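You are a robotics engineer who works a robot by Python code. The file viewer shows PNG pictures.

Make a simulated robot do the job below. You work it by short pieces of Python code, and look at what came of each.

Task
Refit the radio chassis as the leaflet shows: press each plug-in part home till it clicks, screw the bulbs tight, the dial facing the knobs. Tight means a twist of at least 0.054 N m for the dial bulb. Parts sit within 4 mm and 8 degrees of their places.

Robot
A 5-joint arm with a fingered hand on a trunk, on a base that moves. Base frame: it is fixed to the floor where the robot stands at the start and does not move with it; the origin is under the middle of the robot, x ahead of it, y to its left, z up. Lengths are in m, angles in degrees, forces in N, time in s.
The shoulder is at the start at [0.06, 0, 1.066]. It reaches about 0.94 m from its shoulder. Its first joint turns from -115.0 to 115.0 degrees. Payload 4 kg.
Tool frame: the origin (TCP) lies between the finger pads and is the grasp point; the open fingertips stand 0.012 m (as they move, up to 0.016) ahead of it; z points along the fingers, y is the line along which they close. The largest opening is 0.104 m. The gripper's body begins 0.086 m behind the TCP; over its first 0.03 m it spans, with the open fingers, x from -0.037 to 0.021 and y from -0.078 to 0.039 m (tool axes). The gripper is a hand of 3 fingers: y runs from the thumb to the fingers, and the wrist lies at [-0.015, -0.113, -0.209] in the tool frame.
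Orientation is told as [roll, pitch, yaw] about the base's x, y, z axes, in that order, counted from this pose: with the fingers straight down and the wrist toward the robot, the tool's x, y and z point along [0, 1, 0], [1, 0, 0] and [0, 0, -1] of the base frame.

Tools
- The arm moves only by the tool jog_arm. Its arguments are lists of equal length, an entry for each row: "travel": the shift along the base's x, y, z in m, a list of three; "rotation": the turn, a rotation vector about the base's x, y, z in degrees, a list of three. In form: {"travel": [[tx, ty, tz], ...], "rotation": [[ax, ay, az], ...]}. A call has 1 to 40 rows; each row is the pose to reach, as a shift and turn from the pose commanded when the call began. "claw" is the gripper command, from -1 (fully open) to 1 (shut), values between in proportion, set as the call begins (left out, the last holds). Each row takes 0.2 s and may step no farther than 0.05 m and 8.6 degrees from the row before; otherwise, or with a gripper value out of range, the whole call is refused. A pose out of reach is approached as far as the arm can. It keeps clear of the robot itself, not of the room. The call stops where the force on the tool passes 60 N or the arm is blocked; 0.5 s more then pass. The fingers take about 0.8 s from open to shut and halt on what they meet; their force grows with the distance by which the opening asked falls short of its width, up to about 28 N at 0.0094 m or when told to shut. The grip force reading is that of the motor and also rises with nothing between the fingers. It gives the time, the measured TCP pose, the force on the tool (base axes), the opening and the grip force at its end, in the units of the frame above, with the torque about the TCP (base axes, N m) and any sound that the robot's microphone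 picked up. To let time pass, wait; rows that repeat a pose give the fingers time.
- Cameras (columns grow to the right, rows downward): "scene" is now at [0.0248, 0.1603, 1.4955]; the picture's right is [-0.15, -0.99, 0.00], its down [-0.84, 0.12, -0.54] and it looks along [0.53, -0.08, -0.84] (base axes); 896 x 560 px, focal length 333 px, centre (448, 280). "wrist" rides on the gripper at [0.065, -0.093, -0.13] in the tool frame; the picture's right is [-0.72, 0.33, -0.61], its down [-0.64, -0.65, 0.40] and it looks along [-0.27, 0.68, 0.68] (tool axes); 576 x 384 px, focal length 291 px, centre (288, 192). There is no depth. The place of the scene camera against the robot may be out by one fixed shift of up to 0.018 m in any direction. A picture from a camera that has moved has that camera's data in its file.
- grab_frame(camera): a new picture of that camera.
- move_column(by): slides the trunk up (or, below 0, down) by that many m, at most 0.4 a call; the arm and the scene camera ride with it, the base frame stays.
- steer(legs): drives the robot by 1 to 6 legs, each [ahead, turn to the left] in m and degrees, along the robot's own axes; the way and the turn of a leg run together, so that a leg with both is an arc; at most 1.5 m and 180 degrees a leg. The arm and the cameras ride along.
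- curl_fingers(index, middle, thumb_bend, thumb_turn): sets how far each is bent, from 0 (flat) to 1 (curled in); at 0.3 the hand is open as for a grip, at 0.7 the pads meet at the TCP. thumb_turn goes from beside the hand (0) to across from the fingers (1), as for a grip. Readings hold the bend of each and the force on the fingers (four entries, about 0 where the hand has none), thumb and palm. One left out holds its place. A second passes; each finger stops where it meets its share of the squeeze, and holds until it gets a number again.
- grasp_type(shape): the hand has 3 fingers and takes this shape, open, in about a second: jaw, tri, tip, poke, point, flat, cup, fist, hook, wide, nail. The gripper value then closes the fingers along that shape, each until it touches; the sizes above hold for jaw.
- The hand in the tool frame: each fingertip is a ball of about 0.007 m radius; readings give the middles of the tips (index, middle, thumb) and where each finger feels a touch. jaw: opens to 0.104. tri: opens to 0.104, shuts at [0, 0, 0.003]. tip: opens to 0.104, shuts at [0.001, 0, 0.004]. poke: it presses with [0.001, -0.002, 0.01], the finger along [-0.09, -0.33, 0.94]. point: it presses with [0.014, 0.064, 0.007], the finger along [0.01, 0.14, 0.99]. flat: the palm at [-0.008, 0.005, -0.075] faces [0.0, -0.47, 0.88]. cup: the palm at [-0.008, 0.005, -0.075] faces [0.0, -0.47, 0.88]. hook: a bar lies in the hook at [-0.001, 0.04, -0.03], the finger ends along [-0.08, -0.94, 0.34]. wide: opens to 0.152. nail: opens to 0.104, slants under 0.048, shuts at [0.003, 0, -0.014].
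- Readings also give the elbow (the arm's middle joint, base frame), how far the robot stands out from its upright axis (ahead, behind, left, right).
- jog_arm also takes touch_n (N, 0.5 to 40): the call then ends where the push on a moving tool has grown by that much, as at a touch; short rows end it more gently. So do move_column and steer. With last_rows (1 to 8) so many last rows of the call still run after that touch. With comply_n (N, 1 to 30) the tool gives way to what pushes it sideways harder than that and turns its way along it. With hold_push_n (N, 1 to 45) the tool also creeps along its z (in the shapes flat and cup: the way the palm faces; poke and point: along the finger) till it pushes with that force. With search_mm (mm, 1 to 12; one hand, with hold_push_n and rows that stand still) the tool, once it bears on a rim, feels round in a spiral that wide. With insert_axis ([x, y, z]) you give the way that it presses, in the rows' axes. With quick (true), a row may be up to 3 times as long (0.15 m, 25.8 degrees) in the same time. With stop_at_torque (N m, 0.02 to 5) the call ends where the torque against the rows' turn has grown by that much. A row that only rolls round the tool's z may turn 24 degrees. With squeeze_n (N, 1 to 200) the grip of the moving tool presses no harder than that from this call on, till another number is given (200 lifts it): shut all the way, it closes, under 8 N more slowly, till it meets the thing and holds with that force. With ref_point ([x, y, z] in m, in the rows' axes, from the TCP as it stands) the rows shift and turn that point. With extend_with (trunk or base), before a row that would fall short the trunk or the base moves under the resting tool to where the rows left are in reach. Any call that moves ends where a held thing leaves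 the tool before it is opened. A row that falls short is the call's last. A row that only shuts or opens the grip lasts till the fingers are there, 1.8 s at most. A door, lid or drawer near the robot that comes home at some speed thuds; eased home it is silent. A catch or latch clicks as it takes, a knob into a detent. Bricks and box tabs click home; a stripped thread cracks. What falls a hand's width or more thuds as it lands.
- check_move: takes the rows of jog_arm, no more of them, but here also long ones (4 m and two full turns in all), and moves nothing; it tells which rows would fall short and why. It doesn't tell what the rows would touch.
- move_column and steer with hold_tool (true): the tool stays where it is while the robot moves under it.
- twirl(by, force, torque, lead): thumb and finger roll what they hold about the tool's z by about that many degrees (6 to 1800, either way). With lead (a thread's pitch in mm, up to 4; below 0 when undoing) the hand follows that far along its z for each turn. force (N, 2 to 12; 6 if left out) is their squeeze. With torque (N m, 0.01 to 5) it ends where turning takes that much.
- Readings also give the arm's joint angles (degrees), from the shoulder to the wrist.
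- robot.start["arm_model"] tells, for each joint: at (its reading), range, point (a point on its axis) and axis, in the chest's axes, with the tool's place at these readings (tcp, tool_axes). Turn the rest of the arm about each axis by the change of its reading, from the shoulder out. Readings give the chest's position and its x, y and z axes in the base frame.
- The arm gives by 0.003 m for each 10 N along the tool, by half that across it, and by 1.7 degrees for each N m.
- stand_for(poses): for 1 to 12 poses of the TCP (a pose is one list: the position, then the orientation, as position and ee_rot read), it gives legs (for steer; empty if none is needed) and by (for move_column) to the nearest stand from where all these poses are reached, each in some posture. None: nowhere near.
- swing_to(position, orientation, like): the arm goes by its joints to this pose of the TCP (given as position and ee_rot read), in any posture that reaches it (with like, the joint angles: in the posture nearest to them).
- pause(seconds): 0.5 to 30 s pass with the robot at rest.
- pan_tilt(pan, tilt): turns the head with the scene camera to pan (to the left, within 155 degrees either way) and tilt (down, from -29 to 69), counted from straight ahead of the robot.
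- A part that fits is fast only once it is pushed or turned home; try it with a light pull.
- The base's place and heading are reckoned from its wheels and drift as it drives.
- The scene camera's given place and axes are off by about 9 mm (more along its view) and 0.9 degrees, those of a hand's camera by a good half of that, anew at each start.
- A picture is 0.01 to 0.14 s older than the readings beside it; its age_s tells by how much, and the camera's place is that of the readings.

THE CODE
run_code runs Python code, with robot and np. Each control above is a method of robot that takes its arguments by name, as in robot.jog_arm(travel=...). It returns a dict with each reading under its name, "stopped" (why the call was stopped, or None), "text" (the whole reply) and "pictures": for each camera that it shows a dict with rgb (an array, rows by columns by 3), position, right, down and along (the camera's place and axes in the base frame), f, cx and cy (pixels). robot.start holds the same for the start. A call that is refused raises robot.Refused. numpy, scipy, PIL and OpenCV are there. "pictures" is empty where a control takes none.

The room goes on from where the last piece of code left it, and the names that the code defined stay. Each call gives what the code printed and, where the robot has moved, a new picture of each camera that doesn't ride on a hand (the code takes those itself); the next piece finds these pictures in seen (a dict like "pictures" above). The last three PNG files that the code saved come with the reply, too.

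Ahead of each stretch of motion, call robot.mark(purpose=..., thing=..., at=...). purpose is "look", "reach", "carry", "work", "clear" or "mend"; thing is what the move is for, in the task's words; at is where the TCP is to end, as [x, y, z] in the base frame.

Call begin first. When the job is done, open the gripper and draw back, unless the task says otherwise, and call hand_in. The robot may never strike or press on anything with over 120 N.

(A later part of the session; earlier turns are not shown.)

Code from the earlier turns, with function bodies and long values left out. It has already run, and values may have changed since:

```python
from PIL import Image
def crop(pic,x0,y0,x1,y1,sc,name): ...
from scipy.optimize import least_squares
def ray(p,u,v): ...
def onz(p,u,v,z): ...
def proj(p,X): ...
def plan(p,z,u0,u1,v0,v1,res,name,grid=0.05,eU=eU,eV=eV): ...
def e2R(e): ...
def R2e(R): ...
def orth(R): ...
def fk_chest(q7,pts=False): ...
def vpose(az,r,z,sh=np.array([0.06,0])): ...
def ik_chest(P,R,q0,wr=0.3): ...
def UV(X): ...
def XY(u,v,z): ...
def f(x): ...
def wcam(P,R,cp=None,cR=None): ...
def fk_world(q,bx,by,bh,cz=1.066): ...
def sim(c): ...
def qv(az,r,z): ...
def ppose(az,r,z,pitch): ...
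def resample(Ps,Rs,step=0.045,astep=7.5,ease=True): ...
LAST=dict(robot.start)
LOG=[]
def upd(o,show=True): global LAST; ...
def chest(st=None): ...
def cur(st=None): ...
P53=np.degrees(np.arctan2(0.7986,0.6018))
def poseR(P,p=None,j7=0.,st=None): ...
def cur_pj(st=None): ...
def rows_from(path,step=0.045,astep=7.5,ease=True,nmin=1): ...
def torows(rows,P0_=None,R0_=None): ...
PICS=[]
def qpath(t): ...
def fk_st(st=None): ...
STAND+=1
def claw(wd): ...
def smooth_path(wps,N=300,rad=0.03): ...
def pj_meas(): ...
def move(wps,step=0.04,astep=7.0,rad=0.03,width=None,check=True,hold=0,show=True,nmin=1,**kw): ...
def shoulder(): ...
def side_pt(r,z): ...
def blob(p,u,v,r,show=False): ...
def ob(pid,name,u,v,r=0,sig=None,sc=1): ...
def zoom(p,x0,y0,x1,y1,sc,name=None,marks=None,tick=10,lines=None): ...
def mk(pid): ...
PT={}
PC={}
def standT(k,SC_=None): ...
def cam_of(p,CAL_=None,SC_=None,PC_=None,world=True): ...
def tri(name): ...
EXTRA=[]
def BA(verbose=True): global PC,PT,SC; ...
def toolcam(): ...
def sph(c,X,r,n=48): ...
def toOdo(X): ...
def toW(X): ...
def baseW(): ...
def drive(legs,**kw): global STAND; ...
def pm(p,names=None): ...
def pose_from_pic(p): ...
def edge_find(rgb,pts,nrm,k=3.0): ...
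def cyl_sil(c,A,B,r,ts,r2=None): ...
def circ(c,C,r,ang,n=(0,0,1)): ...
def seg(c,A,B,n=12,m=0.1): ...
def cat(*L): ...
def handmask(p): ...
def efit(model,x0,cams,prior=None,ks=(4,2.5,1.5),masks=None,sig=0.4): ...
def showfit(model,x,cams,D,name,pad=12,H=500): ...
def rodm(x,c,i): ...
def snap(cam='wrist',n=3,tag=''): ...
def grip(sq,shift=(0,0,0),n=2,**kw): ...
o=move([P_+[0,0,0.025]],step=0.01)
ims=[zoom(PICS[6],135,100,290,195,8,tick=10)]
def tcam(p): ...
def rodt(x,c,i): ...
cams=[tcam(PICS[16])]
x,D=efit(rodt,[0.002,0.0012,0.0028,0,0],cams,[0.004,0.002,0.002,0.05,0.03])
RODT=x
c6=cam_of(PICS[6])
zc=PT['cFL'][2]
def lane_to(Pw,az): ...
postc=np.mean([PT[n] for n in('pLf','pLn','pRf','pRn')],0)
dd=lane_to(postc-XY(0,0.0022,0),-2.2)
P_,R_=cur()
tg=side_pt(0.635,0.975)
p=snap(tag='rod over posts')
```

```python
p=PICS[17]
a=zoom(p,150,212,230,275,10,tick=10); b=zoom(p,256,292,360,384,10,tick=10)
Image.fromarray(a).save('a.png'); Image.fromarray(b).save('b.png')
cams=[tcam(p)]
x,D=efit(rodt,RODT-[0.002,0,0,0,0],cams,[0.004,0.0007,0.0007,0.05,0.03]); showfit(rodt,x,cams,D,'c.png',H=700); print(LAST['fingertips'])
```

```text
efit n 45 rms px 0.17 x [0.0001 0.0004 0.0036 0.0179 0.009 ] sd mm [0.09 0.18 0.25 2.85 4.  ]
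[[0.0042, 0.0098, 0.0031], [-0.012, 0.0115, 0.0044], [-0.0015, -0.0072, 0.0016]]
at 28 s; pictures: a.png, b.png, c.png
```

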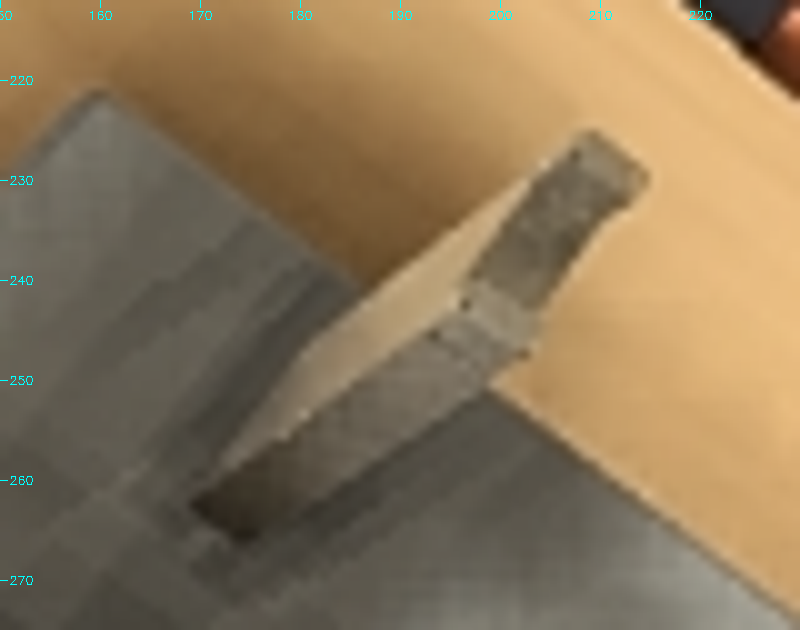

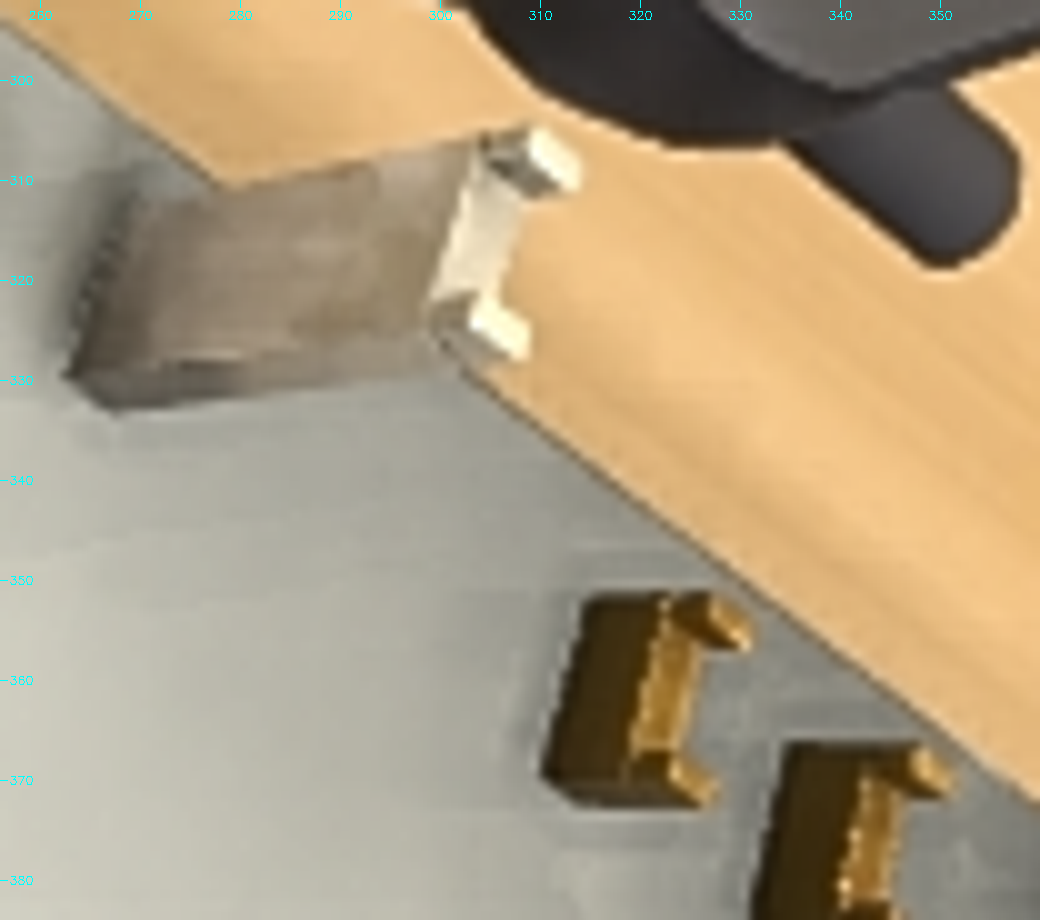

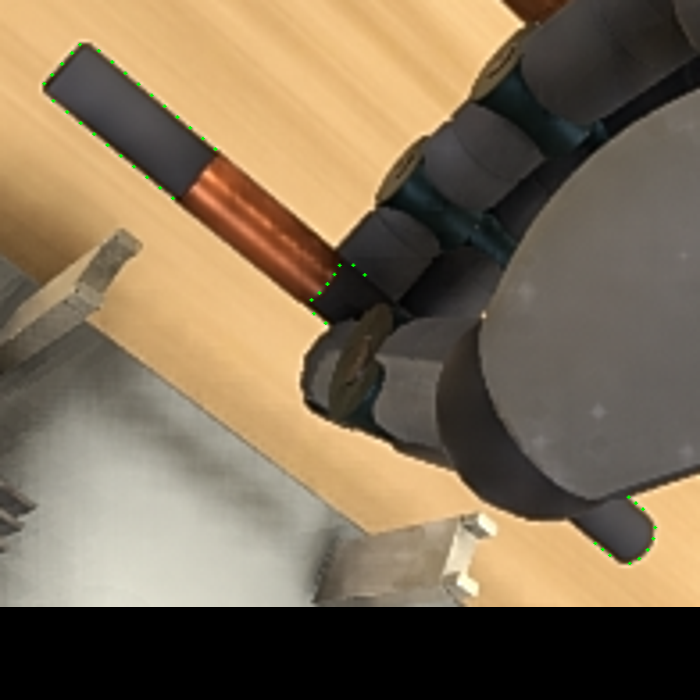

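```python
RODT=x
for n,(u,v) in dict(pLf=(211.3,228.2),pLn=(200.3,243.2),pRf=(311.2,307.8),pRn=(306.0,324.4),cBL=(160.3,220.8)).items(): ob(17,n,u,v,sig=0.35)
ob(17,'C2',405,131,4.2,sc=3); ob(17,'eye',566,58,sc=3); ob(17,'plug',146,363,sc=3,sig=1.0); ob(17,'BR',607,1129,sc=3,sig=0.8)
for n,(u,v) in dict(fLf=(329.0,354.3),fLn=(325.3,370.2),fRf=(349.2,369.2)).items(): ob(17,n,u,v,sig=0.4)
for n,(x_,y_) in dict(fLf=(1016,528),fLn=(1020,598),fRf=(1133,560),fRn=(1140,626)).items(): ob(6,n,135+x_/8,100+y_/8,sig=0.6)
EXTRA.append(lambda X,S_,C:np.r_[[X[n][2]-X['fLf'][2] for n in('fLn','fRf','fRn')]]/0.0002)
sd=BA()
for n in('pLf','pLn','pRf','pRn','fLf','fLn','fRf','fRn','cFL','cFR','cBL','C2','eye','plug'): print(n,UV(PT[n]))
print(baseW())
def fixed(p):
    """TCP pose in the world when picture p was taken, as the fit has it"""
    c=cam_of(p); tc=toolcam(); A=np.array([c['right'],c['down'],c['along']]).T; B=np.array([tc['right'],tc['down'],tc['along']]).T
    R=A@B.T; return c['position']-R@tc['position'],R
def w2cmd(p):
    """maps a world point to the frame of the readings, tied at picture p"""
    Pw,Rw=fixed(p); Po,Ro=pose_from_pic(p); Rz,t=standT(p['stand'])
    return (lambda X: Po+Rz.T@(np.asarray(X)-Pw)),Rz.T@Rw@Ro.T
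def solve_line(Lw,Rw_,ct,at,half,p,wz=0.35):
    f_,dR=w2cmd(p); Lo,Ro_=f_(Lw),f_(Rw_); m=(Lo+Ro_)/2; d=(Lo-Ro_)/np.linalg.norm(Lo-Ro_)
    def f(x):
        R=dR@poseR(x[:3],P53,x[3]); c=x[:3]+R@ct; e=(R@at-d)*half
        return np.r_[c-m,e[:2],e[2]*wz]
    s=least_squares(f,np.r_[m,0],x_scale=[.001,.001,.001,1]); print('  j7 %.2f  end errors mm'%s.x[3],(s.fun[3:]*1000/[1,1,wz]).round(2)); return s.x
Lw=(PT['pLf']+PT['pLn'])/2; Rw_=(PT['pRf']+PT['pRn'])/2
at=np.array([1,RODT[3],RODT[4]]); at/=np.linalg.norm(at)
sol=solve_line(Lw,Rw_,RODT[:3],at,0.05,PICS[17]); print(sol,cur()[0])
```

```text
cost 29.26726822866184 433
w [1.4 1.5 1.7] [ 0.28 -0.54 -0.09] sd [2.7 2.6 4. ] [0.19 0.16 0.2 ]
s [-7.8 -3.  -0. ] [-0.28  0.2   0.79] sd [3.4 3.7 4. ] [0.11 0.16 0.24]
rho 0.007
stand 1 [ 1.2 -5.3] -0.74
stand 2 [ 2.4 -5.4] -0.76
stand 3 [ 0.9 -4.8] -0.78
stand 4 [ 2.5 -7.3] -0.79
stand 5 [-3.4 -6.1] -0.66
stand 0 [0. 0.] 0.0
{}
pLf [ 0.7558 -0.117   0.9246]
pLn [ 0.742  -0.1165  0.9246]
pRf [ 0.753  -0.2167  0.9246]
pRn [ 0.7394 -0.2164  0.9246]
fLf [ 0.7478 -0.2784  0.8856]
fLn [ 0.734  -0.2782  0.8856]
fRf [ 0.7473 -0.3063  0.8856]
fRn [ 0.7326 -0.3058  0.8856]
cFL [ 0.5464 -0.0837  0.8677]
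cFR [ 0.5382 -0.4016  0.8677]
cBL [ 0.7654 -0.0884  0.8677]
C2 [0.8642 0.0243 0.9059]
eye [0.9447 0.0234 0.9073]
plug [0.784  0.0259 0.8563]
(array([ 0.1068, -0.2178,  1.0634]), np.float64(89.40184389216773))
  j7 -1.72  end errors mm [ 0.12  0.02 -1.35]
[ 0.7582  0.1197  0.9281 -1.7217] [0.7482 0.1336 0.9751]
at 28 s; pictures: none, as the robot has not moved
```

```python
move([(sol[:3]+[0,0,0.022],P53,sol[3]),(sol[:3]+[0,0,0.011],P53,sol[3])],step=0.02,rad=0.01)
p=snap(tag='rod just over'); print(p['id'],p['dP'],LAST['fingertips'])
cams=[tcam(p)]
x,D=efit(rodt,RODT,cams,[0.004,0.0007,0.0007,0.05,0.03]); RODT=x
a=zoom(p,170,160,250,240,10,tick=10,marks=pm(p)); b=zoom(p,280,270,360,350,10,tick=10,marks=pm(p))
Image.fromarray(np.hstack([a,b])).save('a.png'); zoom(p,0,0,400,384,3,'b.png',marks=pm(p),tick=20);
```

```text
t 29.2 P [0.7603, 0.1195, 0.9415] e [-1.0, 0.4, 20.6] F [0.2, -0.4, -1.1] T [0.02, -0.03, 0.0] w 0.0063 g 24.2 stop: None {'touch': [[0.0039, 0.0058, 0.0027], [-0.0097, 0.0056, 0.0029], [-0.0009, -0.0036, 0.0026]], "joints allow a turn about the tool's z of": [0.0, 0.0]}
   err mm [ 2.1 -0.2  2.4] rot [-0.08  0.38  0.01]
18 [-0.0009 -0.0006 -0.0002] [[0.0029, 0.0097, 0.003], [-0.0111, 0.0096, 0.0038], [-0.0015, -0.0072, 0.0016]]
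  efit n 45 rms px 0.17 x [0.0002 0.0011 0.0039 0.0538 0.0141] sd mm [0.09 0.17 0.24 2.88 3.93]
at 29 s; pictures: scene, a.png, b.png
```

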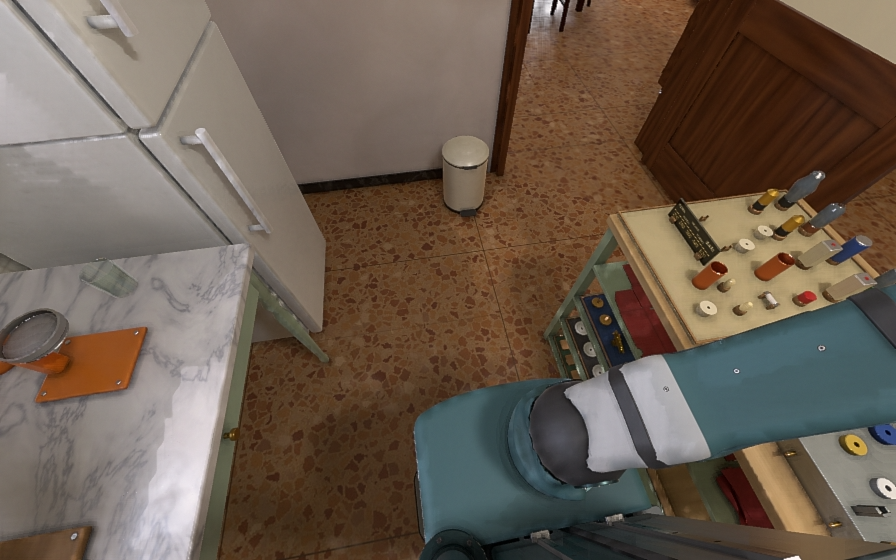

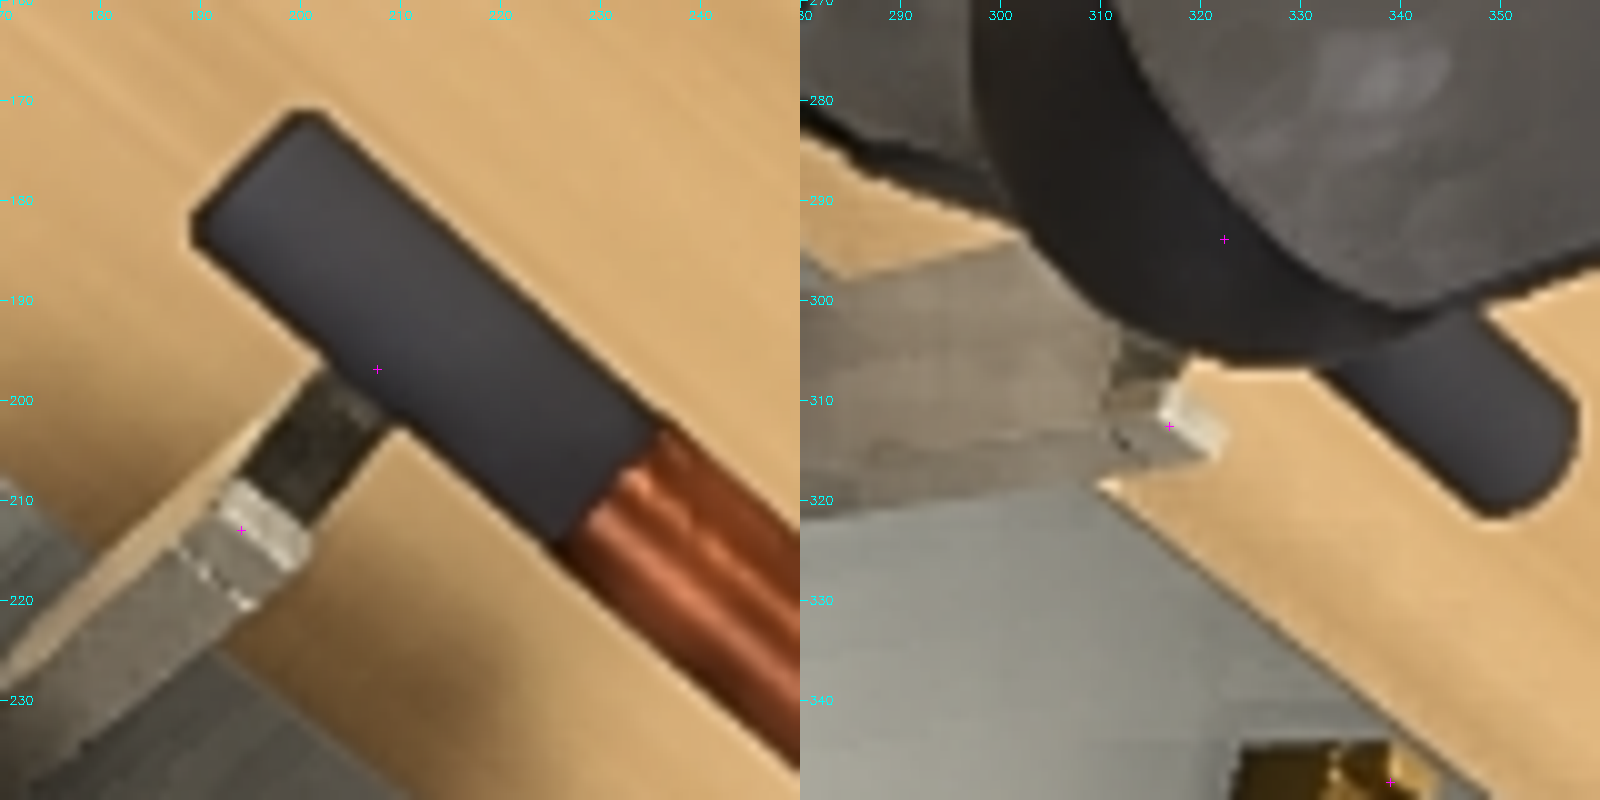

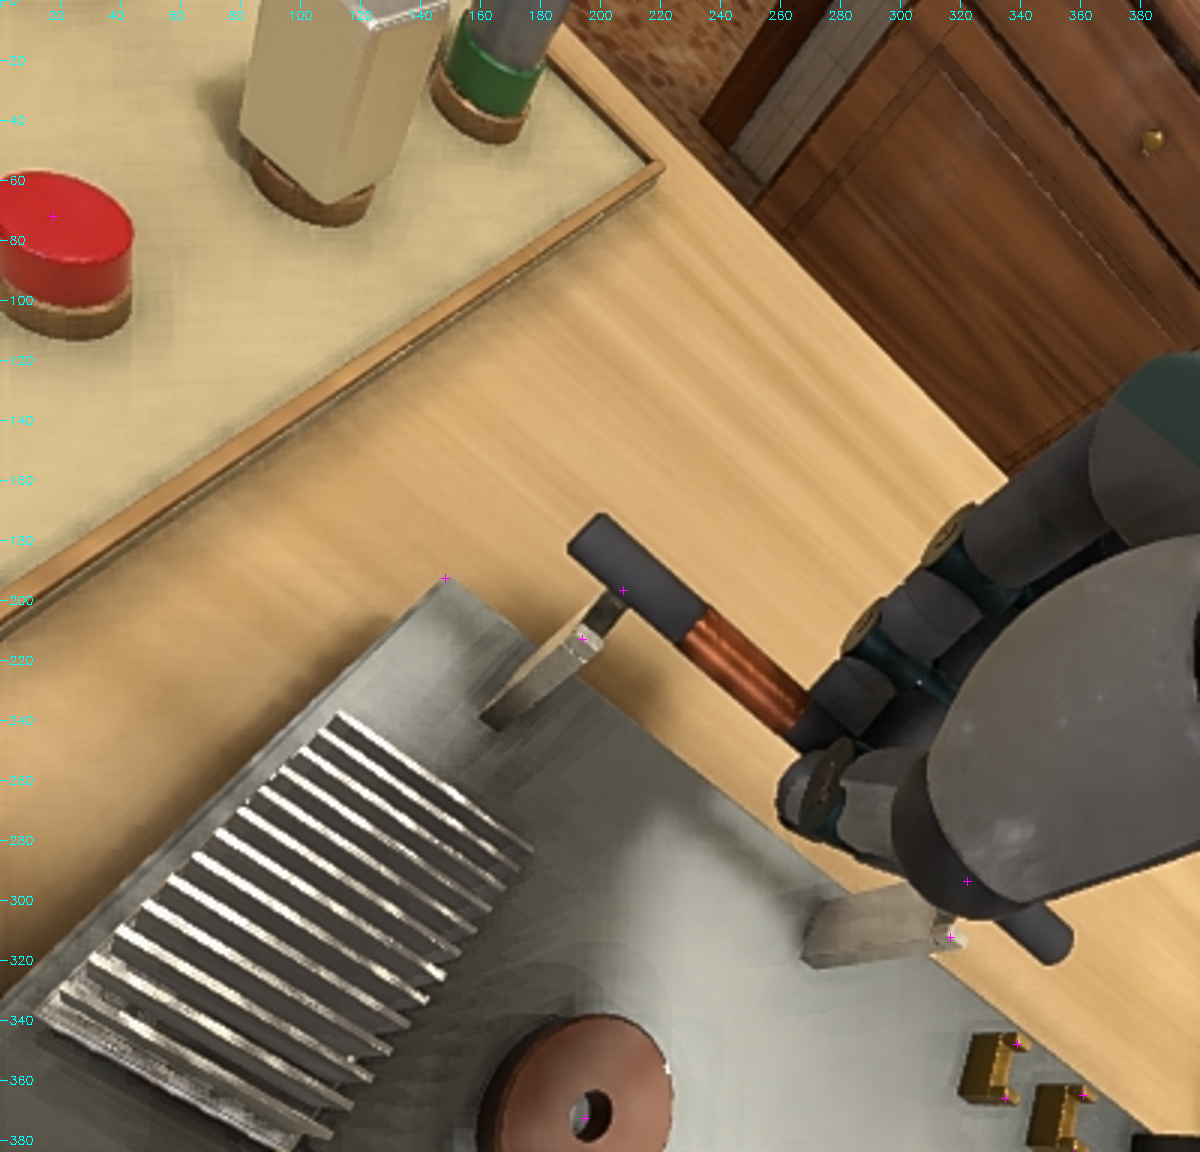

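```python
for n,(u,v) in dict(pLn=(196.5,212.6),pRn=(319.4,312.1),cBL=(148.6,192.3),fLf=(341.0,347.2)).items(): ob(18,n,u,v,sig=0.4)
ob(18,'BR',591,1116,sc=3,sig=0.7)
sd=BA(False); print(PC[18][:3]*1000)
Lw=(PT['pLf']+PT['pLn'])/2; Rw_=(PT['pRf']+PT['pRn'])/2
at=np.array([1,RODT[3],RODT[4]]); at/=np.linalg.norm(at)
sol=solve_line(Lw,Rw_,RODT[:3],at,0.05,PICS[18],wz=0.6); print(sol,cur()[0])
def press(F,n=10,**kw):
    o=upd(robot.jog_arm(travel=[[0,0,0]]*n,rotation=[[0,0,0]]*n,hold_push_n=F,**kw))
    print('   fingers',o['finger forces']); return o
robot.mark(purpose='work',thing='aerial rod: press into its clips',at=sol[:3].tolist())
move([(sol[:3]+[0,0,0.006],P53,sol[3])],step=0.004,nmin=2)
o=press(14)
print(o['text'][-700:])
p=snap(tag='rod pressed'); print(p['id'],p['dP'],1000*(cur()[0]-sol[:3]))
zoom(p,140,150,380,370,4.5,'a.png',marks=pm(p),tick=20);
```

```text
[-0.2487  0.1664 -0.4641]
  j7 -3.53  end errors mm [ 0.62  0.15 -2.51]
[ 0.7573  0.1193  0.9306 -3.5331] [0.7594 0.1189 0.9413]
t 29.9 P [0.756, 0.1212, 0.9366] e [-2.0, 0.1, 22.0] F [0.3, -0.4, 0.2] T [0.01, 0.02, -0.03] w 0.0063 g 23.8 stop: None {'touch': [[0.004, 0.0057, 0.0032], [-0.0096, 0.0063, 0.0038], [-0.001, -0.0033, 0.0029]], "joints allow a turn about the tool's z of": [0.0, 0.0]}
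   err mm [-1.3  1.9  0. ] rot [ 0.09  0.08 -0.17]
t 32.4 P [0.7555, 0.1189, 0.9158] e [-1.9, 0.1, 21.9] F [0.9, -3.2, -6.9] T [-0.06, 0.03, -0.13] w 0.0061 g 24.2 stop: None {'mean force': [1.22, 0.36, 7.44], 'touch': [[0.0085, 0.0078, -0.0058], [-0.0114, 0.0058, -0.0036], [0.0004, 0.0004, -0.0057]], "joints allow a turn about the tool's z of": [0.0, 0.0]}
   fingers [14.4, 3.2, 0.0, 0.0, 14.8, 0.0]
aw
bend: [0.71, 0.71, 0.72, 1.0]
finger forces: [14.4, 3.2, 0.0, 0.0, 14.8, 0.0]
fingertips: [[0.0076, 0.0076, 0.0025], [-0.0108, 0.0053, 0.0018], [0.0011, -0.0013, 0.0004]]
touch: [[0.0085, 0.0078, -0.0058], [-0.0114, 0.0058, -0.0036], [0.0004, 0.0004, -0.0057]]
joint angles: [91.4, 34.9, 0.0, 94.1, 0.0, 14.0, -3.3]
elbow: [0.3725, -0.0315, 1.3184]
joints allow a turn about the tool's z of: [0.0, 0.0]
trunk travel left (down, up): [-0.577, 0.413]
robot x, y, heading: [0.1817, -0.1603, 110.4]
stands out: [0.286, 0.286, 0.326, 0.686]
chest position: [0.1807, -0.1598, 1.063]
chest axes: [[-0.3526, 0.9358, 0.0003], [-0.9358, -0.3526, 0.0005], [0.0005, -0.0001, 1.0]]
head pan, tilt: [-8.5, 57.7]
19 [ 0.0017 -0.002  -0.0004] [ -0.1387  -2.4356 -15.2176]
at 32 s; pictures: scene, a.png
```

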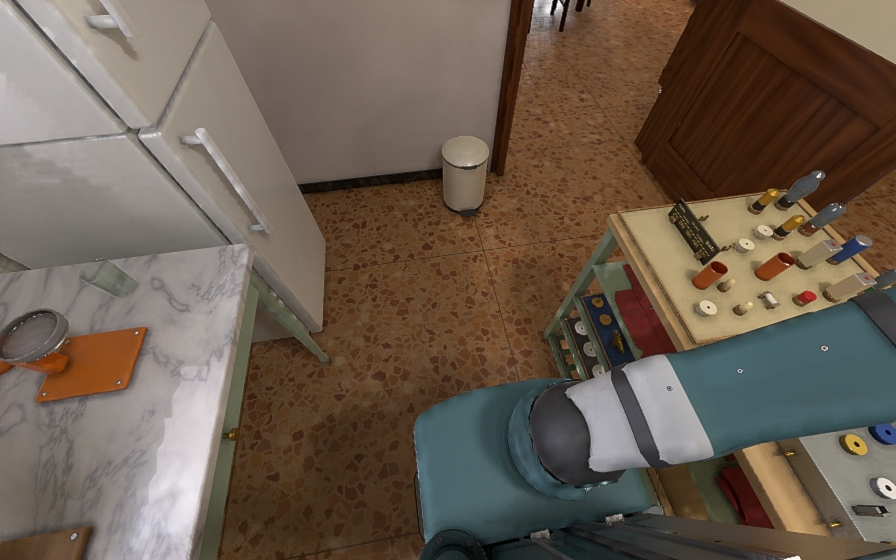

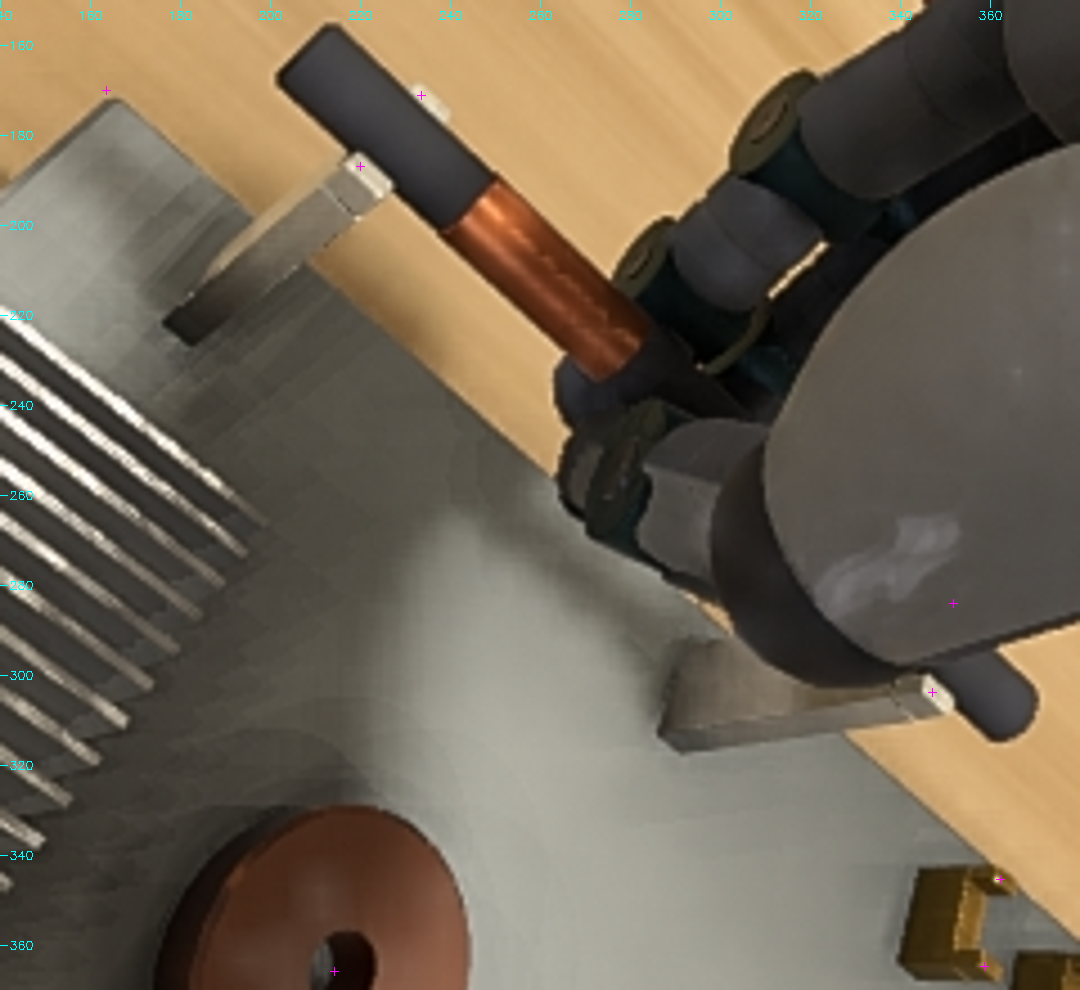

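```python
print(o['text'][:420])
for n,(x_,y_) in dict(pLn=(371,176),pRn=(938,695),cBL=(116,98),pLf=(431,104)).items(): ob(19,n,140+x_/4.5,150+y_/4.5,sig=0.4)
ob(19,'BR',140+343/4.5,150+965/4.5,sig=0.8)
sd=BA(False); print(PC[19][:3]*1000)
cams=[tcam(p)]
x,D=efit(rodt,[0.001,0.004,-0.006,0.07,-0.03],cams,[0.004,0.004,0.004,0.05,0.05],ks=(6,4,2.5,1.5)); showfit(rodt,x,cams,D,'a.png',H=700)
Pw,Rw=fixed(p); at=np.array([1,x[3],x[4]]); at/=np.linalg.norm(at)
for s_ in(0.05,0,-0.05): print(UV(Pw+Rw@(x[:3]+s_*at)))
print(UV((PT['pLf']+PT['pLn'])/2),UV((PT['pRf']+PT['pRn'])/2),UV(Pw))
```

```text
time_s: 32.4
position: [0.7555, 0.1189, 0.9158]
ee_rot: [-1.9, 0.1, 21.9]
force: [0.9, -3.2, -6.9]
mean force: [1.22, 0.36, 7.44]
wrist_torque: [-0.06, 0.03, -0.13]
width: 0.0061
grip_force: 24.2
shape: jaw
bend: [0.71, 0.71, 0.72, 1.0]
finger forces: [14.4, 3.2, 0.0, 0.0, 14.8, 0.0]
fingertips: [[0.0076, 0.0076, 0.0025], [-0.0108, 0.0053, 0.0018], [0.0011, -0.0013, 0.0004]]
touch: [[0.0085, 0.0078, -0.0058], [-0.011
[-0.5322  0.6187  0.2155]
  efit n 42 rms px 0.26 x [ 0.0011  0.0046 -0.0088  0.0512 -0.0164] sd mm [0.09 0.2  0.24 3.1  3.7 ]
[ 0.7506 -0.1161  0.9234]
[ 0.7486 -0.1661  0.9243]
[ 0.7466 -0.216   0.9253]
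[ 0.749  -0.1166  0.9259] [ 0.7464 -0.2165  0.926 ] [ 0.744  -0.1675  0.9155]
at 32 s; pictures: a.png
```

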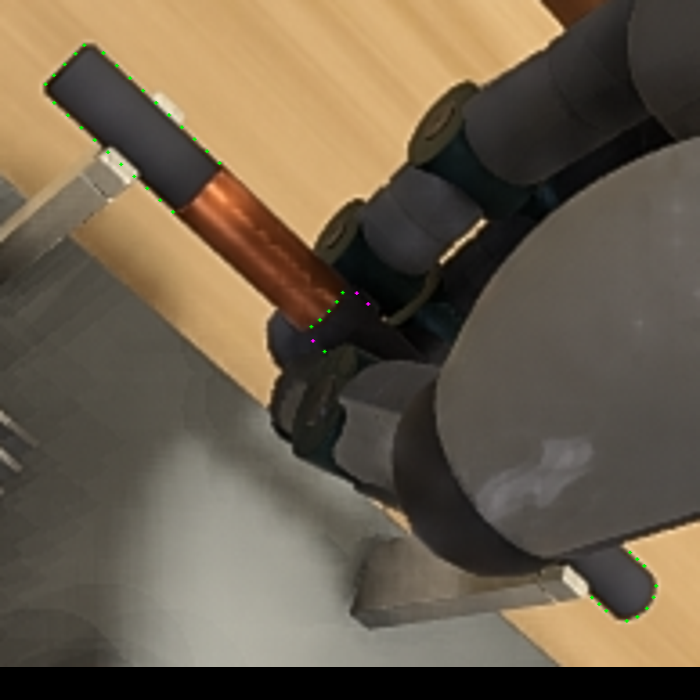

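```python
print([ (l['time_s'],[k for k in l if 'sound' in k.lower() or 'hear' in k.lower()]) for l in LOG[-4:]], any('click' in l['text'] for l in LOG))
o=upd(robot.pause(seconds=0.5)); print(o['text'][:600])
```

```text
[(28.0, []), (29.2, []), (29.9, []), (32.4, [])] False
t 32.9 P [0.7557, 0.1193, 0.9187] e [-1.9, 0.0, 22.0] F [-1.3, 0.2, -0.6] T [0.02, -0.02, 0.0] w 0.0003 g 0.1 stop: None {'mean force': [0.05, -0.19, 0.14]}
time_s: 32.9
position: [0.7557, 0.1193, 0.9187]
ee_rot: [-1.9, 0.0, 22.0]
force: [-1.3, 0.2, -0.6]
mean force: [0.05, -0.19, 0.14]
wrist_torque: [0.02, -0.02, 0.0]
width: 0.0003
grip_force: 0.1
shape: jaw
bend: [0.71, 0.7, 0.74, 1.0]
finger forces: [0.1, 0.1, 0.1, 0.1, 0.1, 0.0]
fingertips: [[0.0057, 0.0066, 0.0027], [-0.0109, 0.0059, 0.0027], [-0.0013, 0.0011, 0.0]]
joint angles: [91.4, 34.7, 0.0, 94.0, 0.0, 14.2, -3.3]
elbow: [0.3724, -0.0311, 1.3214]
trunk travel left (down, up): [-0.577, 0.413]
robot x, y, heading: [0.1817, -0.1603, 110.5]
stands out: [0.286, 0.286, 0.326, 0.686]
chest pos
at 33 s; pictures: scene
```

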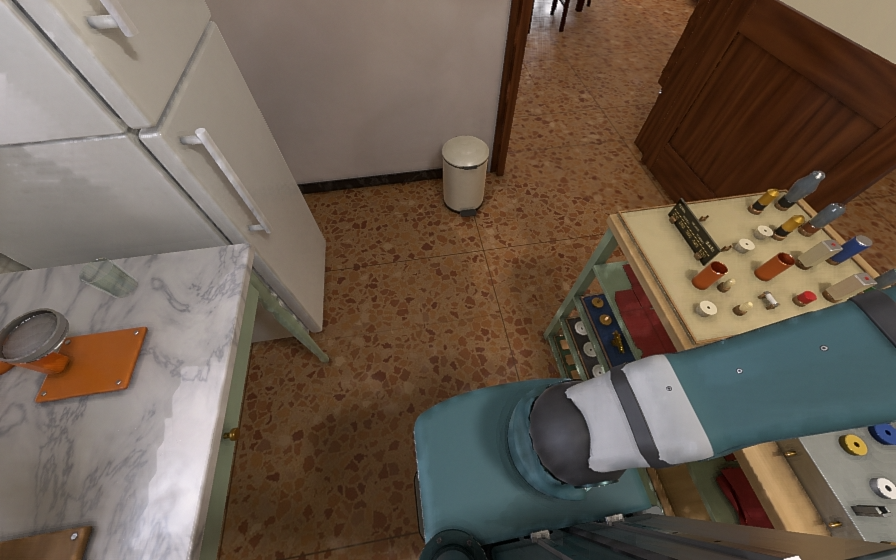

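```python
p=snap(tag='after slip'); print(p['id'])
zoom(p,0,0,576,384,2.4,'a.png',tick=0);
zoom(p,140,110,400,370,4,'b.png',tick=20);
```

```text
20
at 33 s; pictures: a.png, b.png
```

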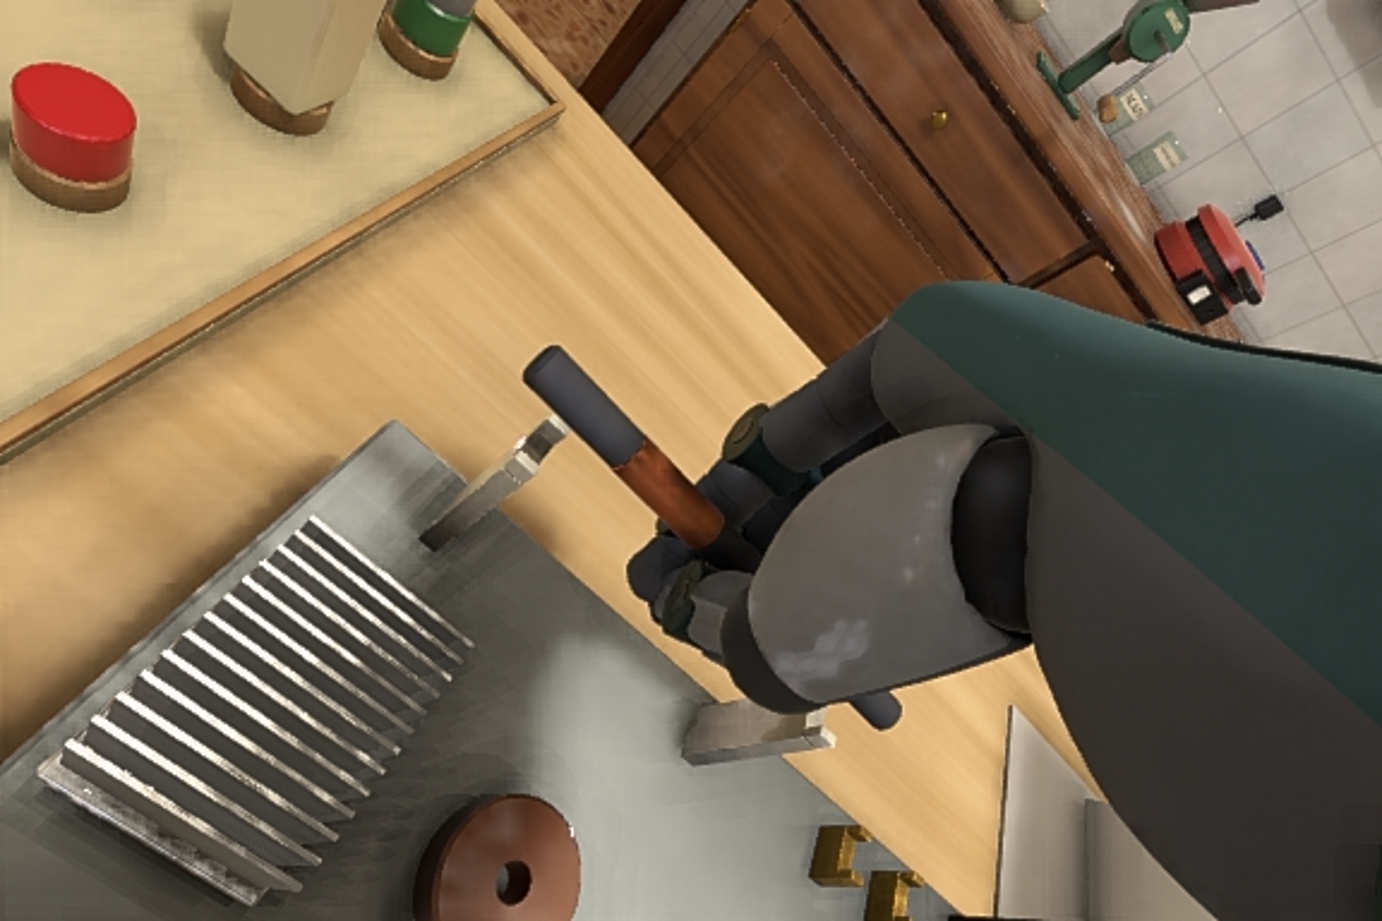

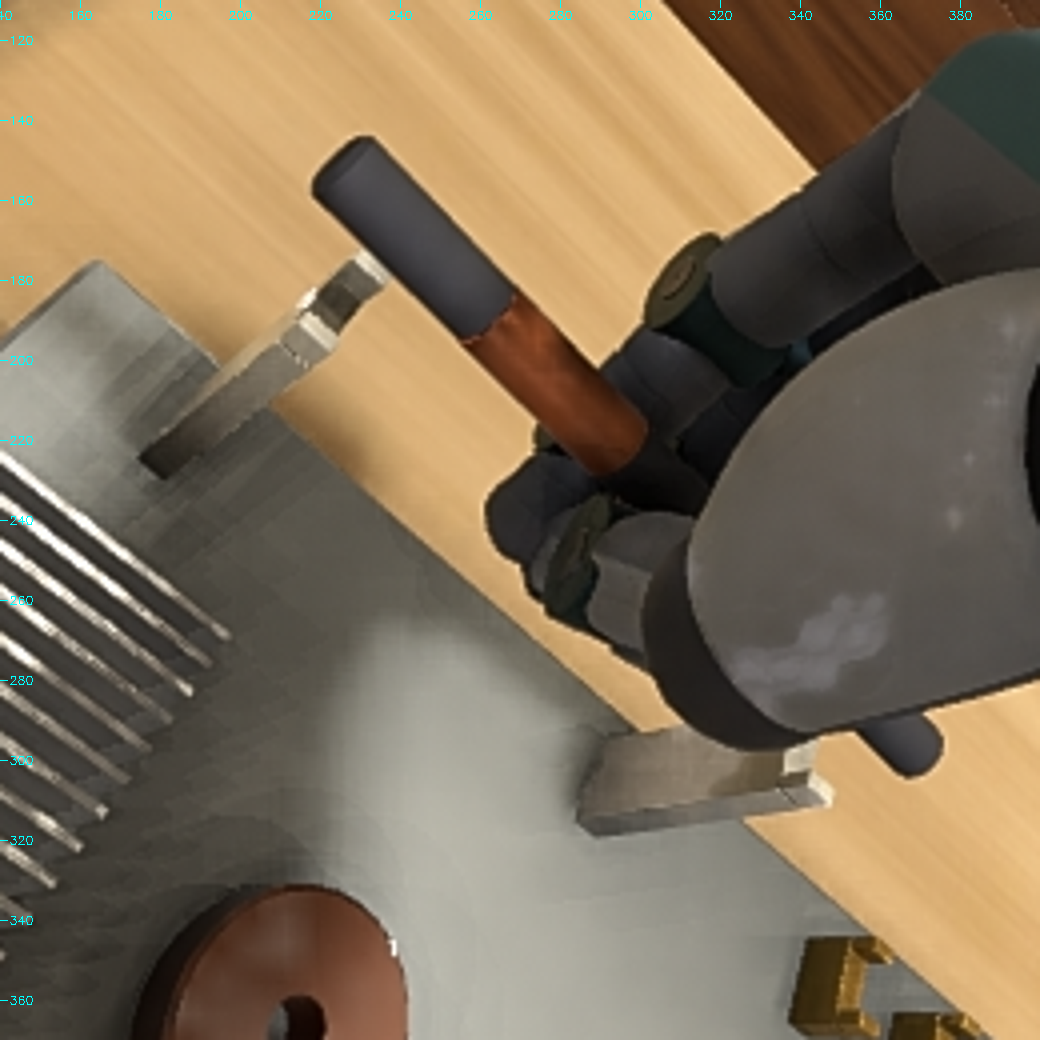

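```python
for n,(x_,y_) in dict(pLn=(318,331),pRn=(820,791),cBL=(98,260),pLf=(374,267)).items(): ob(20,n,140+x_/4,110+y_/4,sig=0.4)
sd=BA(False); print(PC[20][:3]*1000)
def rodt2(x,c,i):
    a=np.array([1,x[3],x[4]]); a/=np.linalg.norm(a); A=x[:3]+a*0.0643; B=x[:3]-a*0.0643
    ts=np.r_[np.linspace(0.02,0.2,10),np.linspace(0.955,0.985,3)]
    return cat(cyl_sil(c,A,B,0.005,ts),circ(c,A,0.005,[130,155,180,205,230],a),circ(c,B,0.005,[-50,-25,0,25,50],a),circ(c,x[:3]+a*0.012,0.0054,[-40,-20,0,20,40],a))
tc=tcam(p)
def f(x):
    a=np.array([1,x[3],x[4]]); a/=np.linalg.norm(a)
    return np.r_[proj(tc,x[:3]+a*0.0643)-[140+345/4,110+165/4],proj(tc,x[:3]-a*0.0643)-[140+917/4,110+752/4],(x[1]-0.005)*300,x[3]*5]
x0=least_squares(f,[0,0.005,-0.02,0,0]).x; print(x0)
x,D=efit(rodt2,x0,[tc],[0.004,0.004,0.004,0.05,0.05],ks=(4,2.5,1.5)); showfit(rodt2,x,[tc],D,'a.png',H=700); RODT=x
Pw,Rw=fixed(p); at=np.array([1,x[3],x[4]]); at/=np.linalg.norm(at)
for s_ in(0.05,0,-0.05): print(UV(Pw+Rw@(x[:3]+s_*at)))
print(UV((PT['pLf']+PT['pLn'])/2),UV((PT['pRf']+PT['pRn'])/2),UV(Pw))
```

```text
[0.0236 0.4804 0.3174]
[-0.0016  0.0052 -0.021  -0.062  -0.1849]
  efit n 41 rms px 0.19 x [-0.0012  0.0073 -0.0188 -0.0396 -0.1553] sd mm [0.1  0.2  0.23 2.7  2.88]
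[ 0.7498 -0.1178  0.9425]
[ 0.7525 -0.1674  0.9366]
[ 0.7551 -0.217   0.9306]
[ 0.7497 -0.1168  0.9255] [ 0.7471 -0.2169  0.9255] [ 0.7452 -0.1669  0.9178]
at 33 s; pictures: a.png
```

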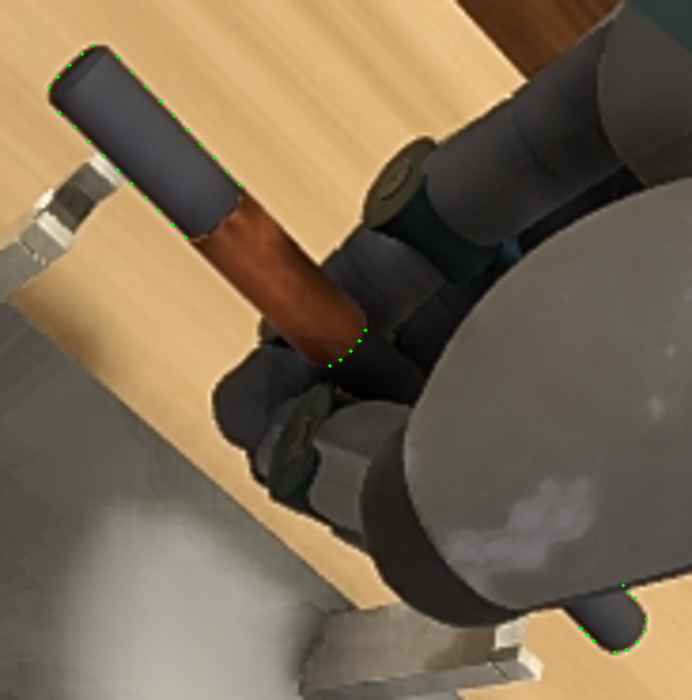

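```python
def nudge(ds,**kw):
    """small shifts in bench axes (cumulative list), keeping a pose that the joints allow"""
    P_,R_=cur(); p0,j0=pj_meas(); R0_=poseR(P_,p0,j0); Rz,t=standT(STAND)
    rows=[(P_+Rz.T@XY(*d),poseR(P_+Rz.T@XY(*d),p0,j0)) for d in ds]
    return upd(robot.jog_arm(**torows(rows,P_,R0_),**kw))
def lin(a,b,n): return [tuple(np.array(a)+(np.array(b)-np.array(a))*(i+1)/n) for i in range(n)]
robot.mark(purpose='mend',thing='aerial rod: lower it back into its clips',at=(cur()[0]+XY(-0.004,0,-0.012)).tolist())
nudge(lin((0,0,0),(-0.0005,0,-0.008),4)+lin((-0.0005,0,-0.008),(-0.0045,0,-0.0115),4))
p=snap(tag='rod lowered'); print(p['id'])
zoom(p,140,110,420,370,4,'b.png',tick=20,marks=pm(p));
```

```text
t 34.8 P [0.752, 0.1173, 0.9088] e [-1.9, -0.1, 22.0] F [-0.4, 0.3, 0.2] T [0.0, 0.01, 0.03] w 0.0 g 24.0 stop: None {'touch': [[0.0086, 0.0082, -0.0192], [-0.0133, 0.0152, -0.0137], [0.0021, 0.0, -0.0198]], "joints allow a turn about the tool's z of": [0.0, 0.0]}
21
at 35 s; pictures: scene, b.png
```

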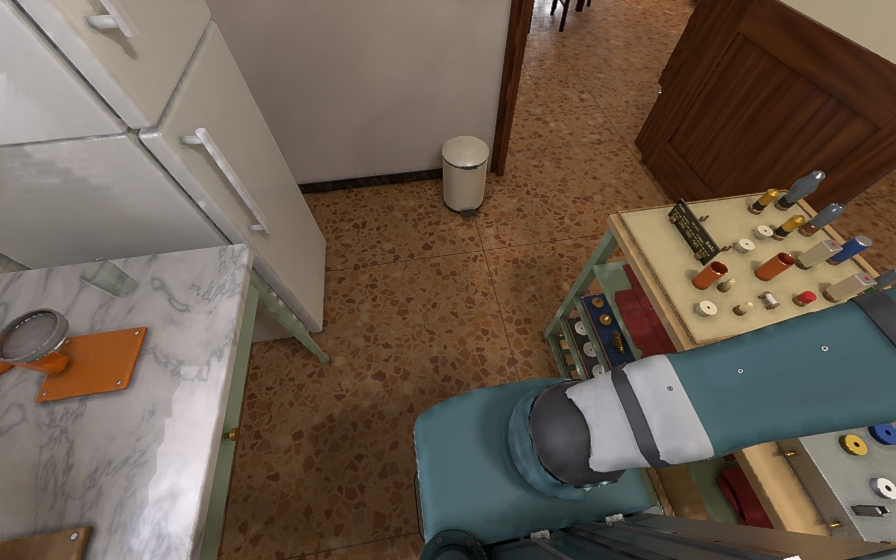

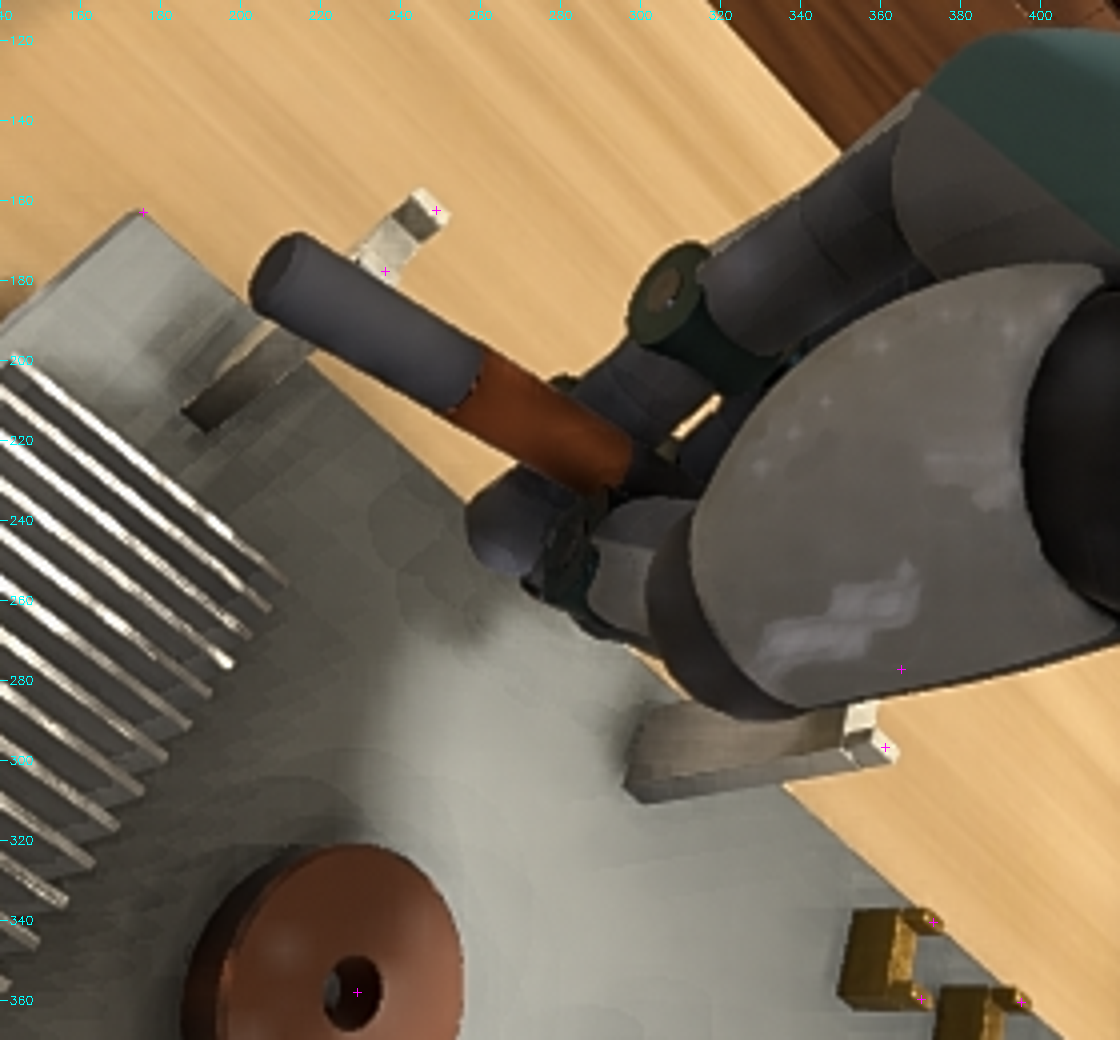

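```python
for n,(x_,y_) in dict(pRn=(885,747),cBL=(139,209),pLf=(433,203)).items(): ob(21,n,140+x_/4,110+y_/4,sig=0.4)
sd=BA(False)
tc=tcam(p)
x,D=efit(rodt2,[-0.001,0.005,-0.019,-0.3,-0.2],[tc],[0.004,0.002,0.002,0.1,0.1],ks=(10,6,4,2.5,1.5),masks=[handmask(p)]); showfit(rodt2,x,[tc],D,'a.png',H=600); RODT=x
Pw,Rw=fixed(p); at=np.array([1,x[3],x[4]]); at/=np.linalg.norm(at)
for s_ in(0.064,0.05,0,-0.05,-0.064): print(UV(Pw+Rw@(x[:3]+s_*at)))
print(UV((PT['pLf']+PT['pLn'])/2),UV((PT['pRf']+PT['pRn'])/2),UV(Pw),LAST['fingertips'],LAST['finger forces'],LAST['bend'])
zoom(p,215,145,265,195,16,'b.png',tick=5); zoom(p,340,275,375,310,20,'c.png',tick=5);
# bench height from the chassis's lower corner
c=cam_of(PICS[5]); print(UV(PT['cFR']),[UV(onz(c,389/2,412/2,z)) for z in(0.815,0.82,0.825)])
```

```text
efit n 25 rms px 0.19 x [-0.0008  0.0061 -0.0186 -0.3198 -0.1587] sd mm [ 0.6   0.99  1.42 25.87 34.28]
[ 0.7254 -0.1071  0.9329]
[ 0.7298 -0.1203  0.9313]
[ 0.7455 -0.1675  0.9256]
[ 0.7612 -0.2146  0.9199]
[ 0.7656 -0.2278  0.9183]
[ 0.7489 -0.117   0.9258] [ 0.7462 -0.2168  0.9258] [ 0.7395 -0.1674  0.907 ] [[0.0081, 0.0016, 0.0023], [-0.0114, 0.0041, 0.0028], [-0.0018, 0.0038, 0.0005]] [3.7, 0.7, 0.0, 0.0, 1.1, 0.0] [0.72, 0.71, 0.71, 1.0]
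[ 0.5382 -0.4018  0.8689] [array([ 0.5412, -0.4055,  0.815 ]), array([ 0.5393, -0.4031,  0.82  ]), array([ 0.5374, -0.4006,  0.825 ])]
at 35 s; pictures: a.png, b.png, c.png
```

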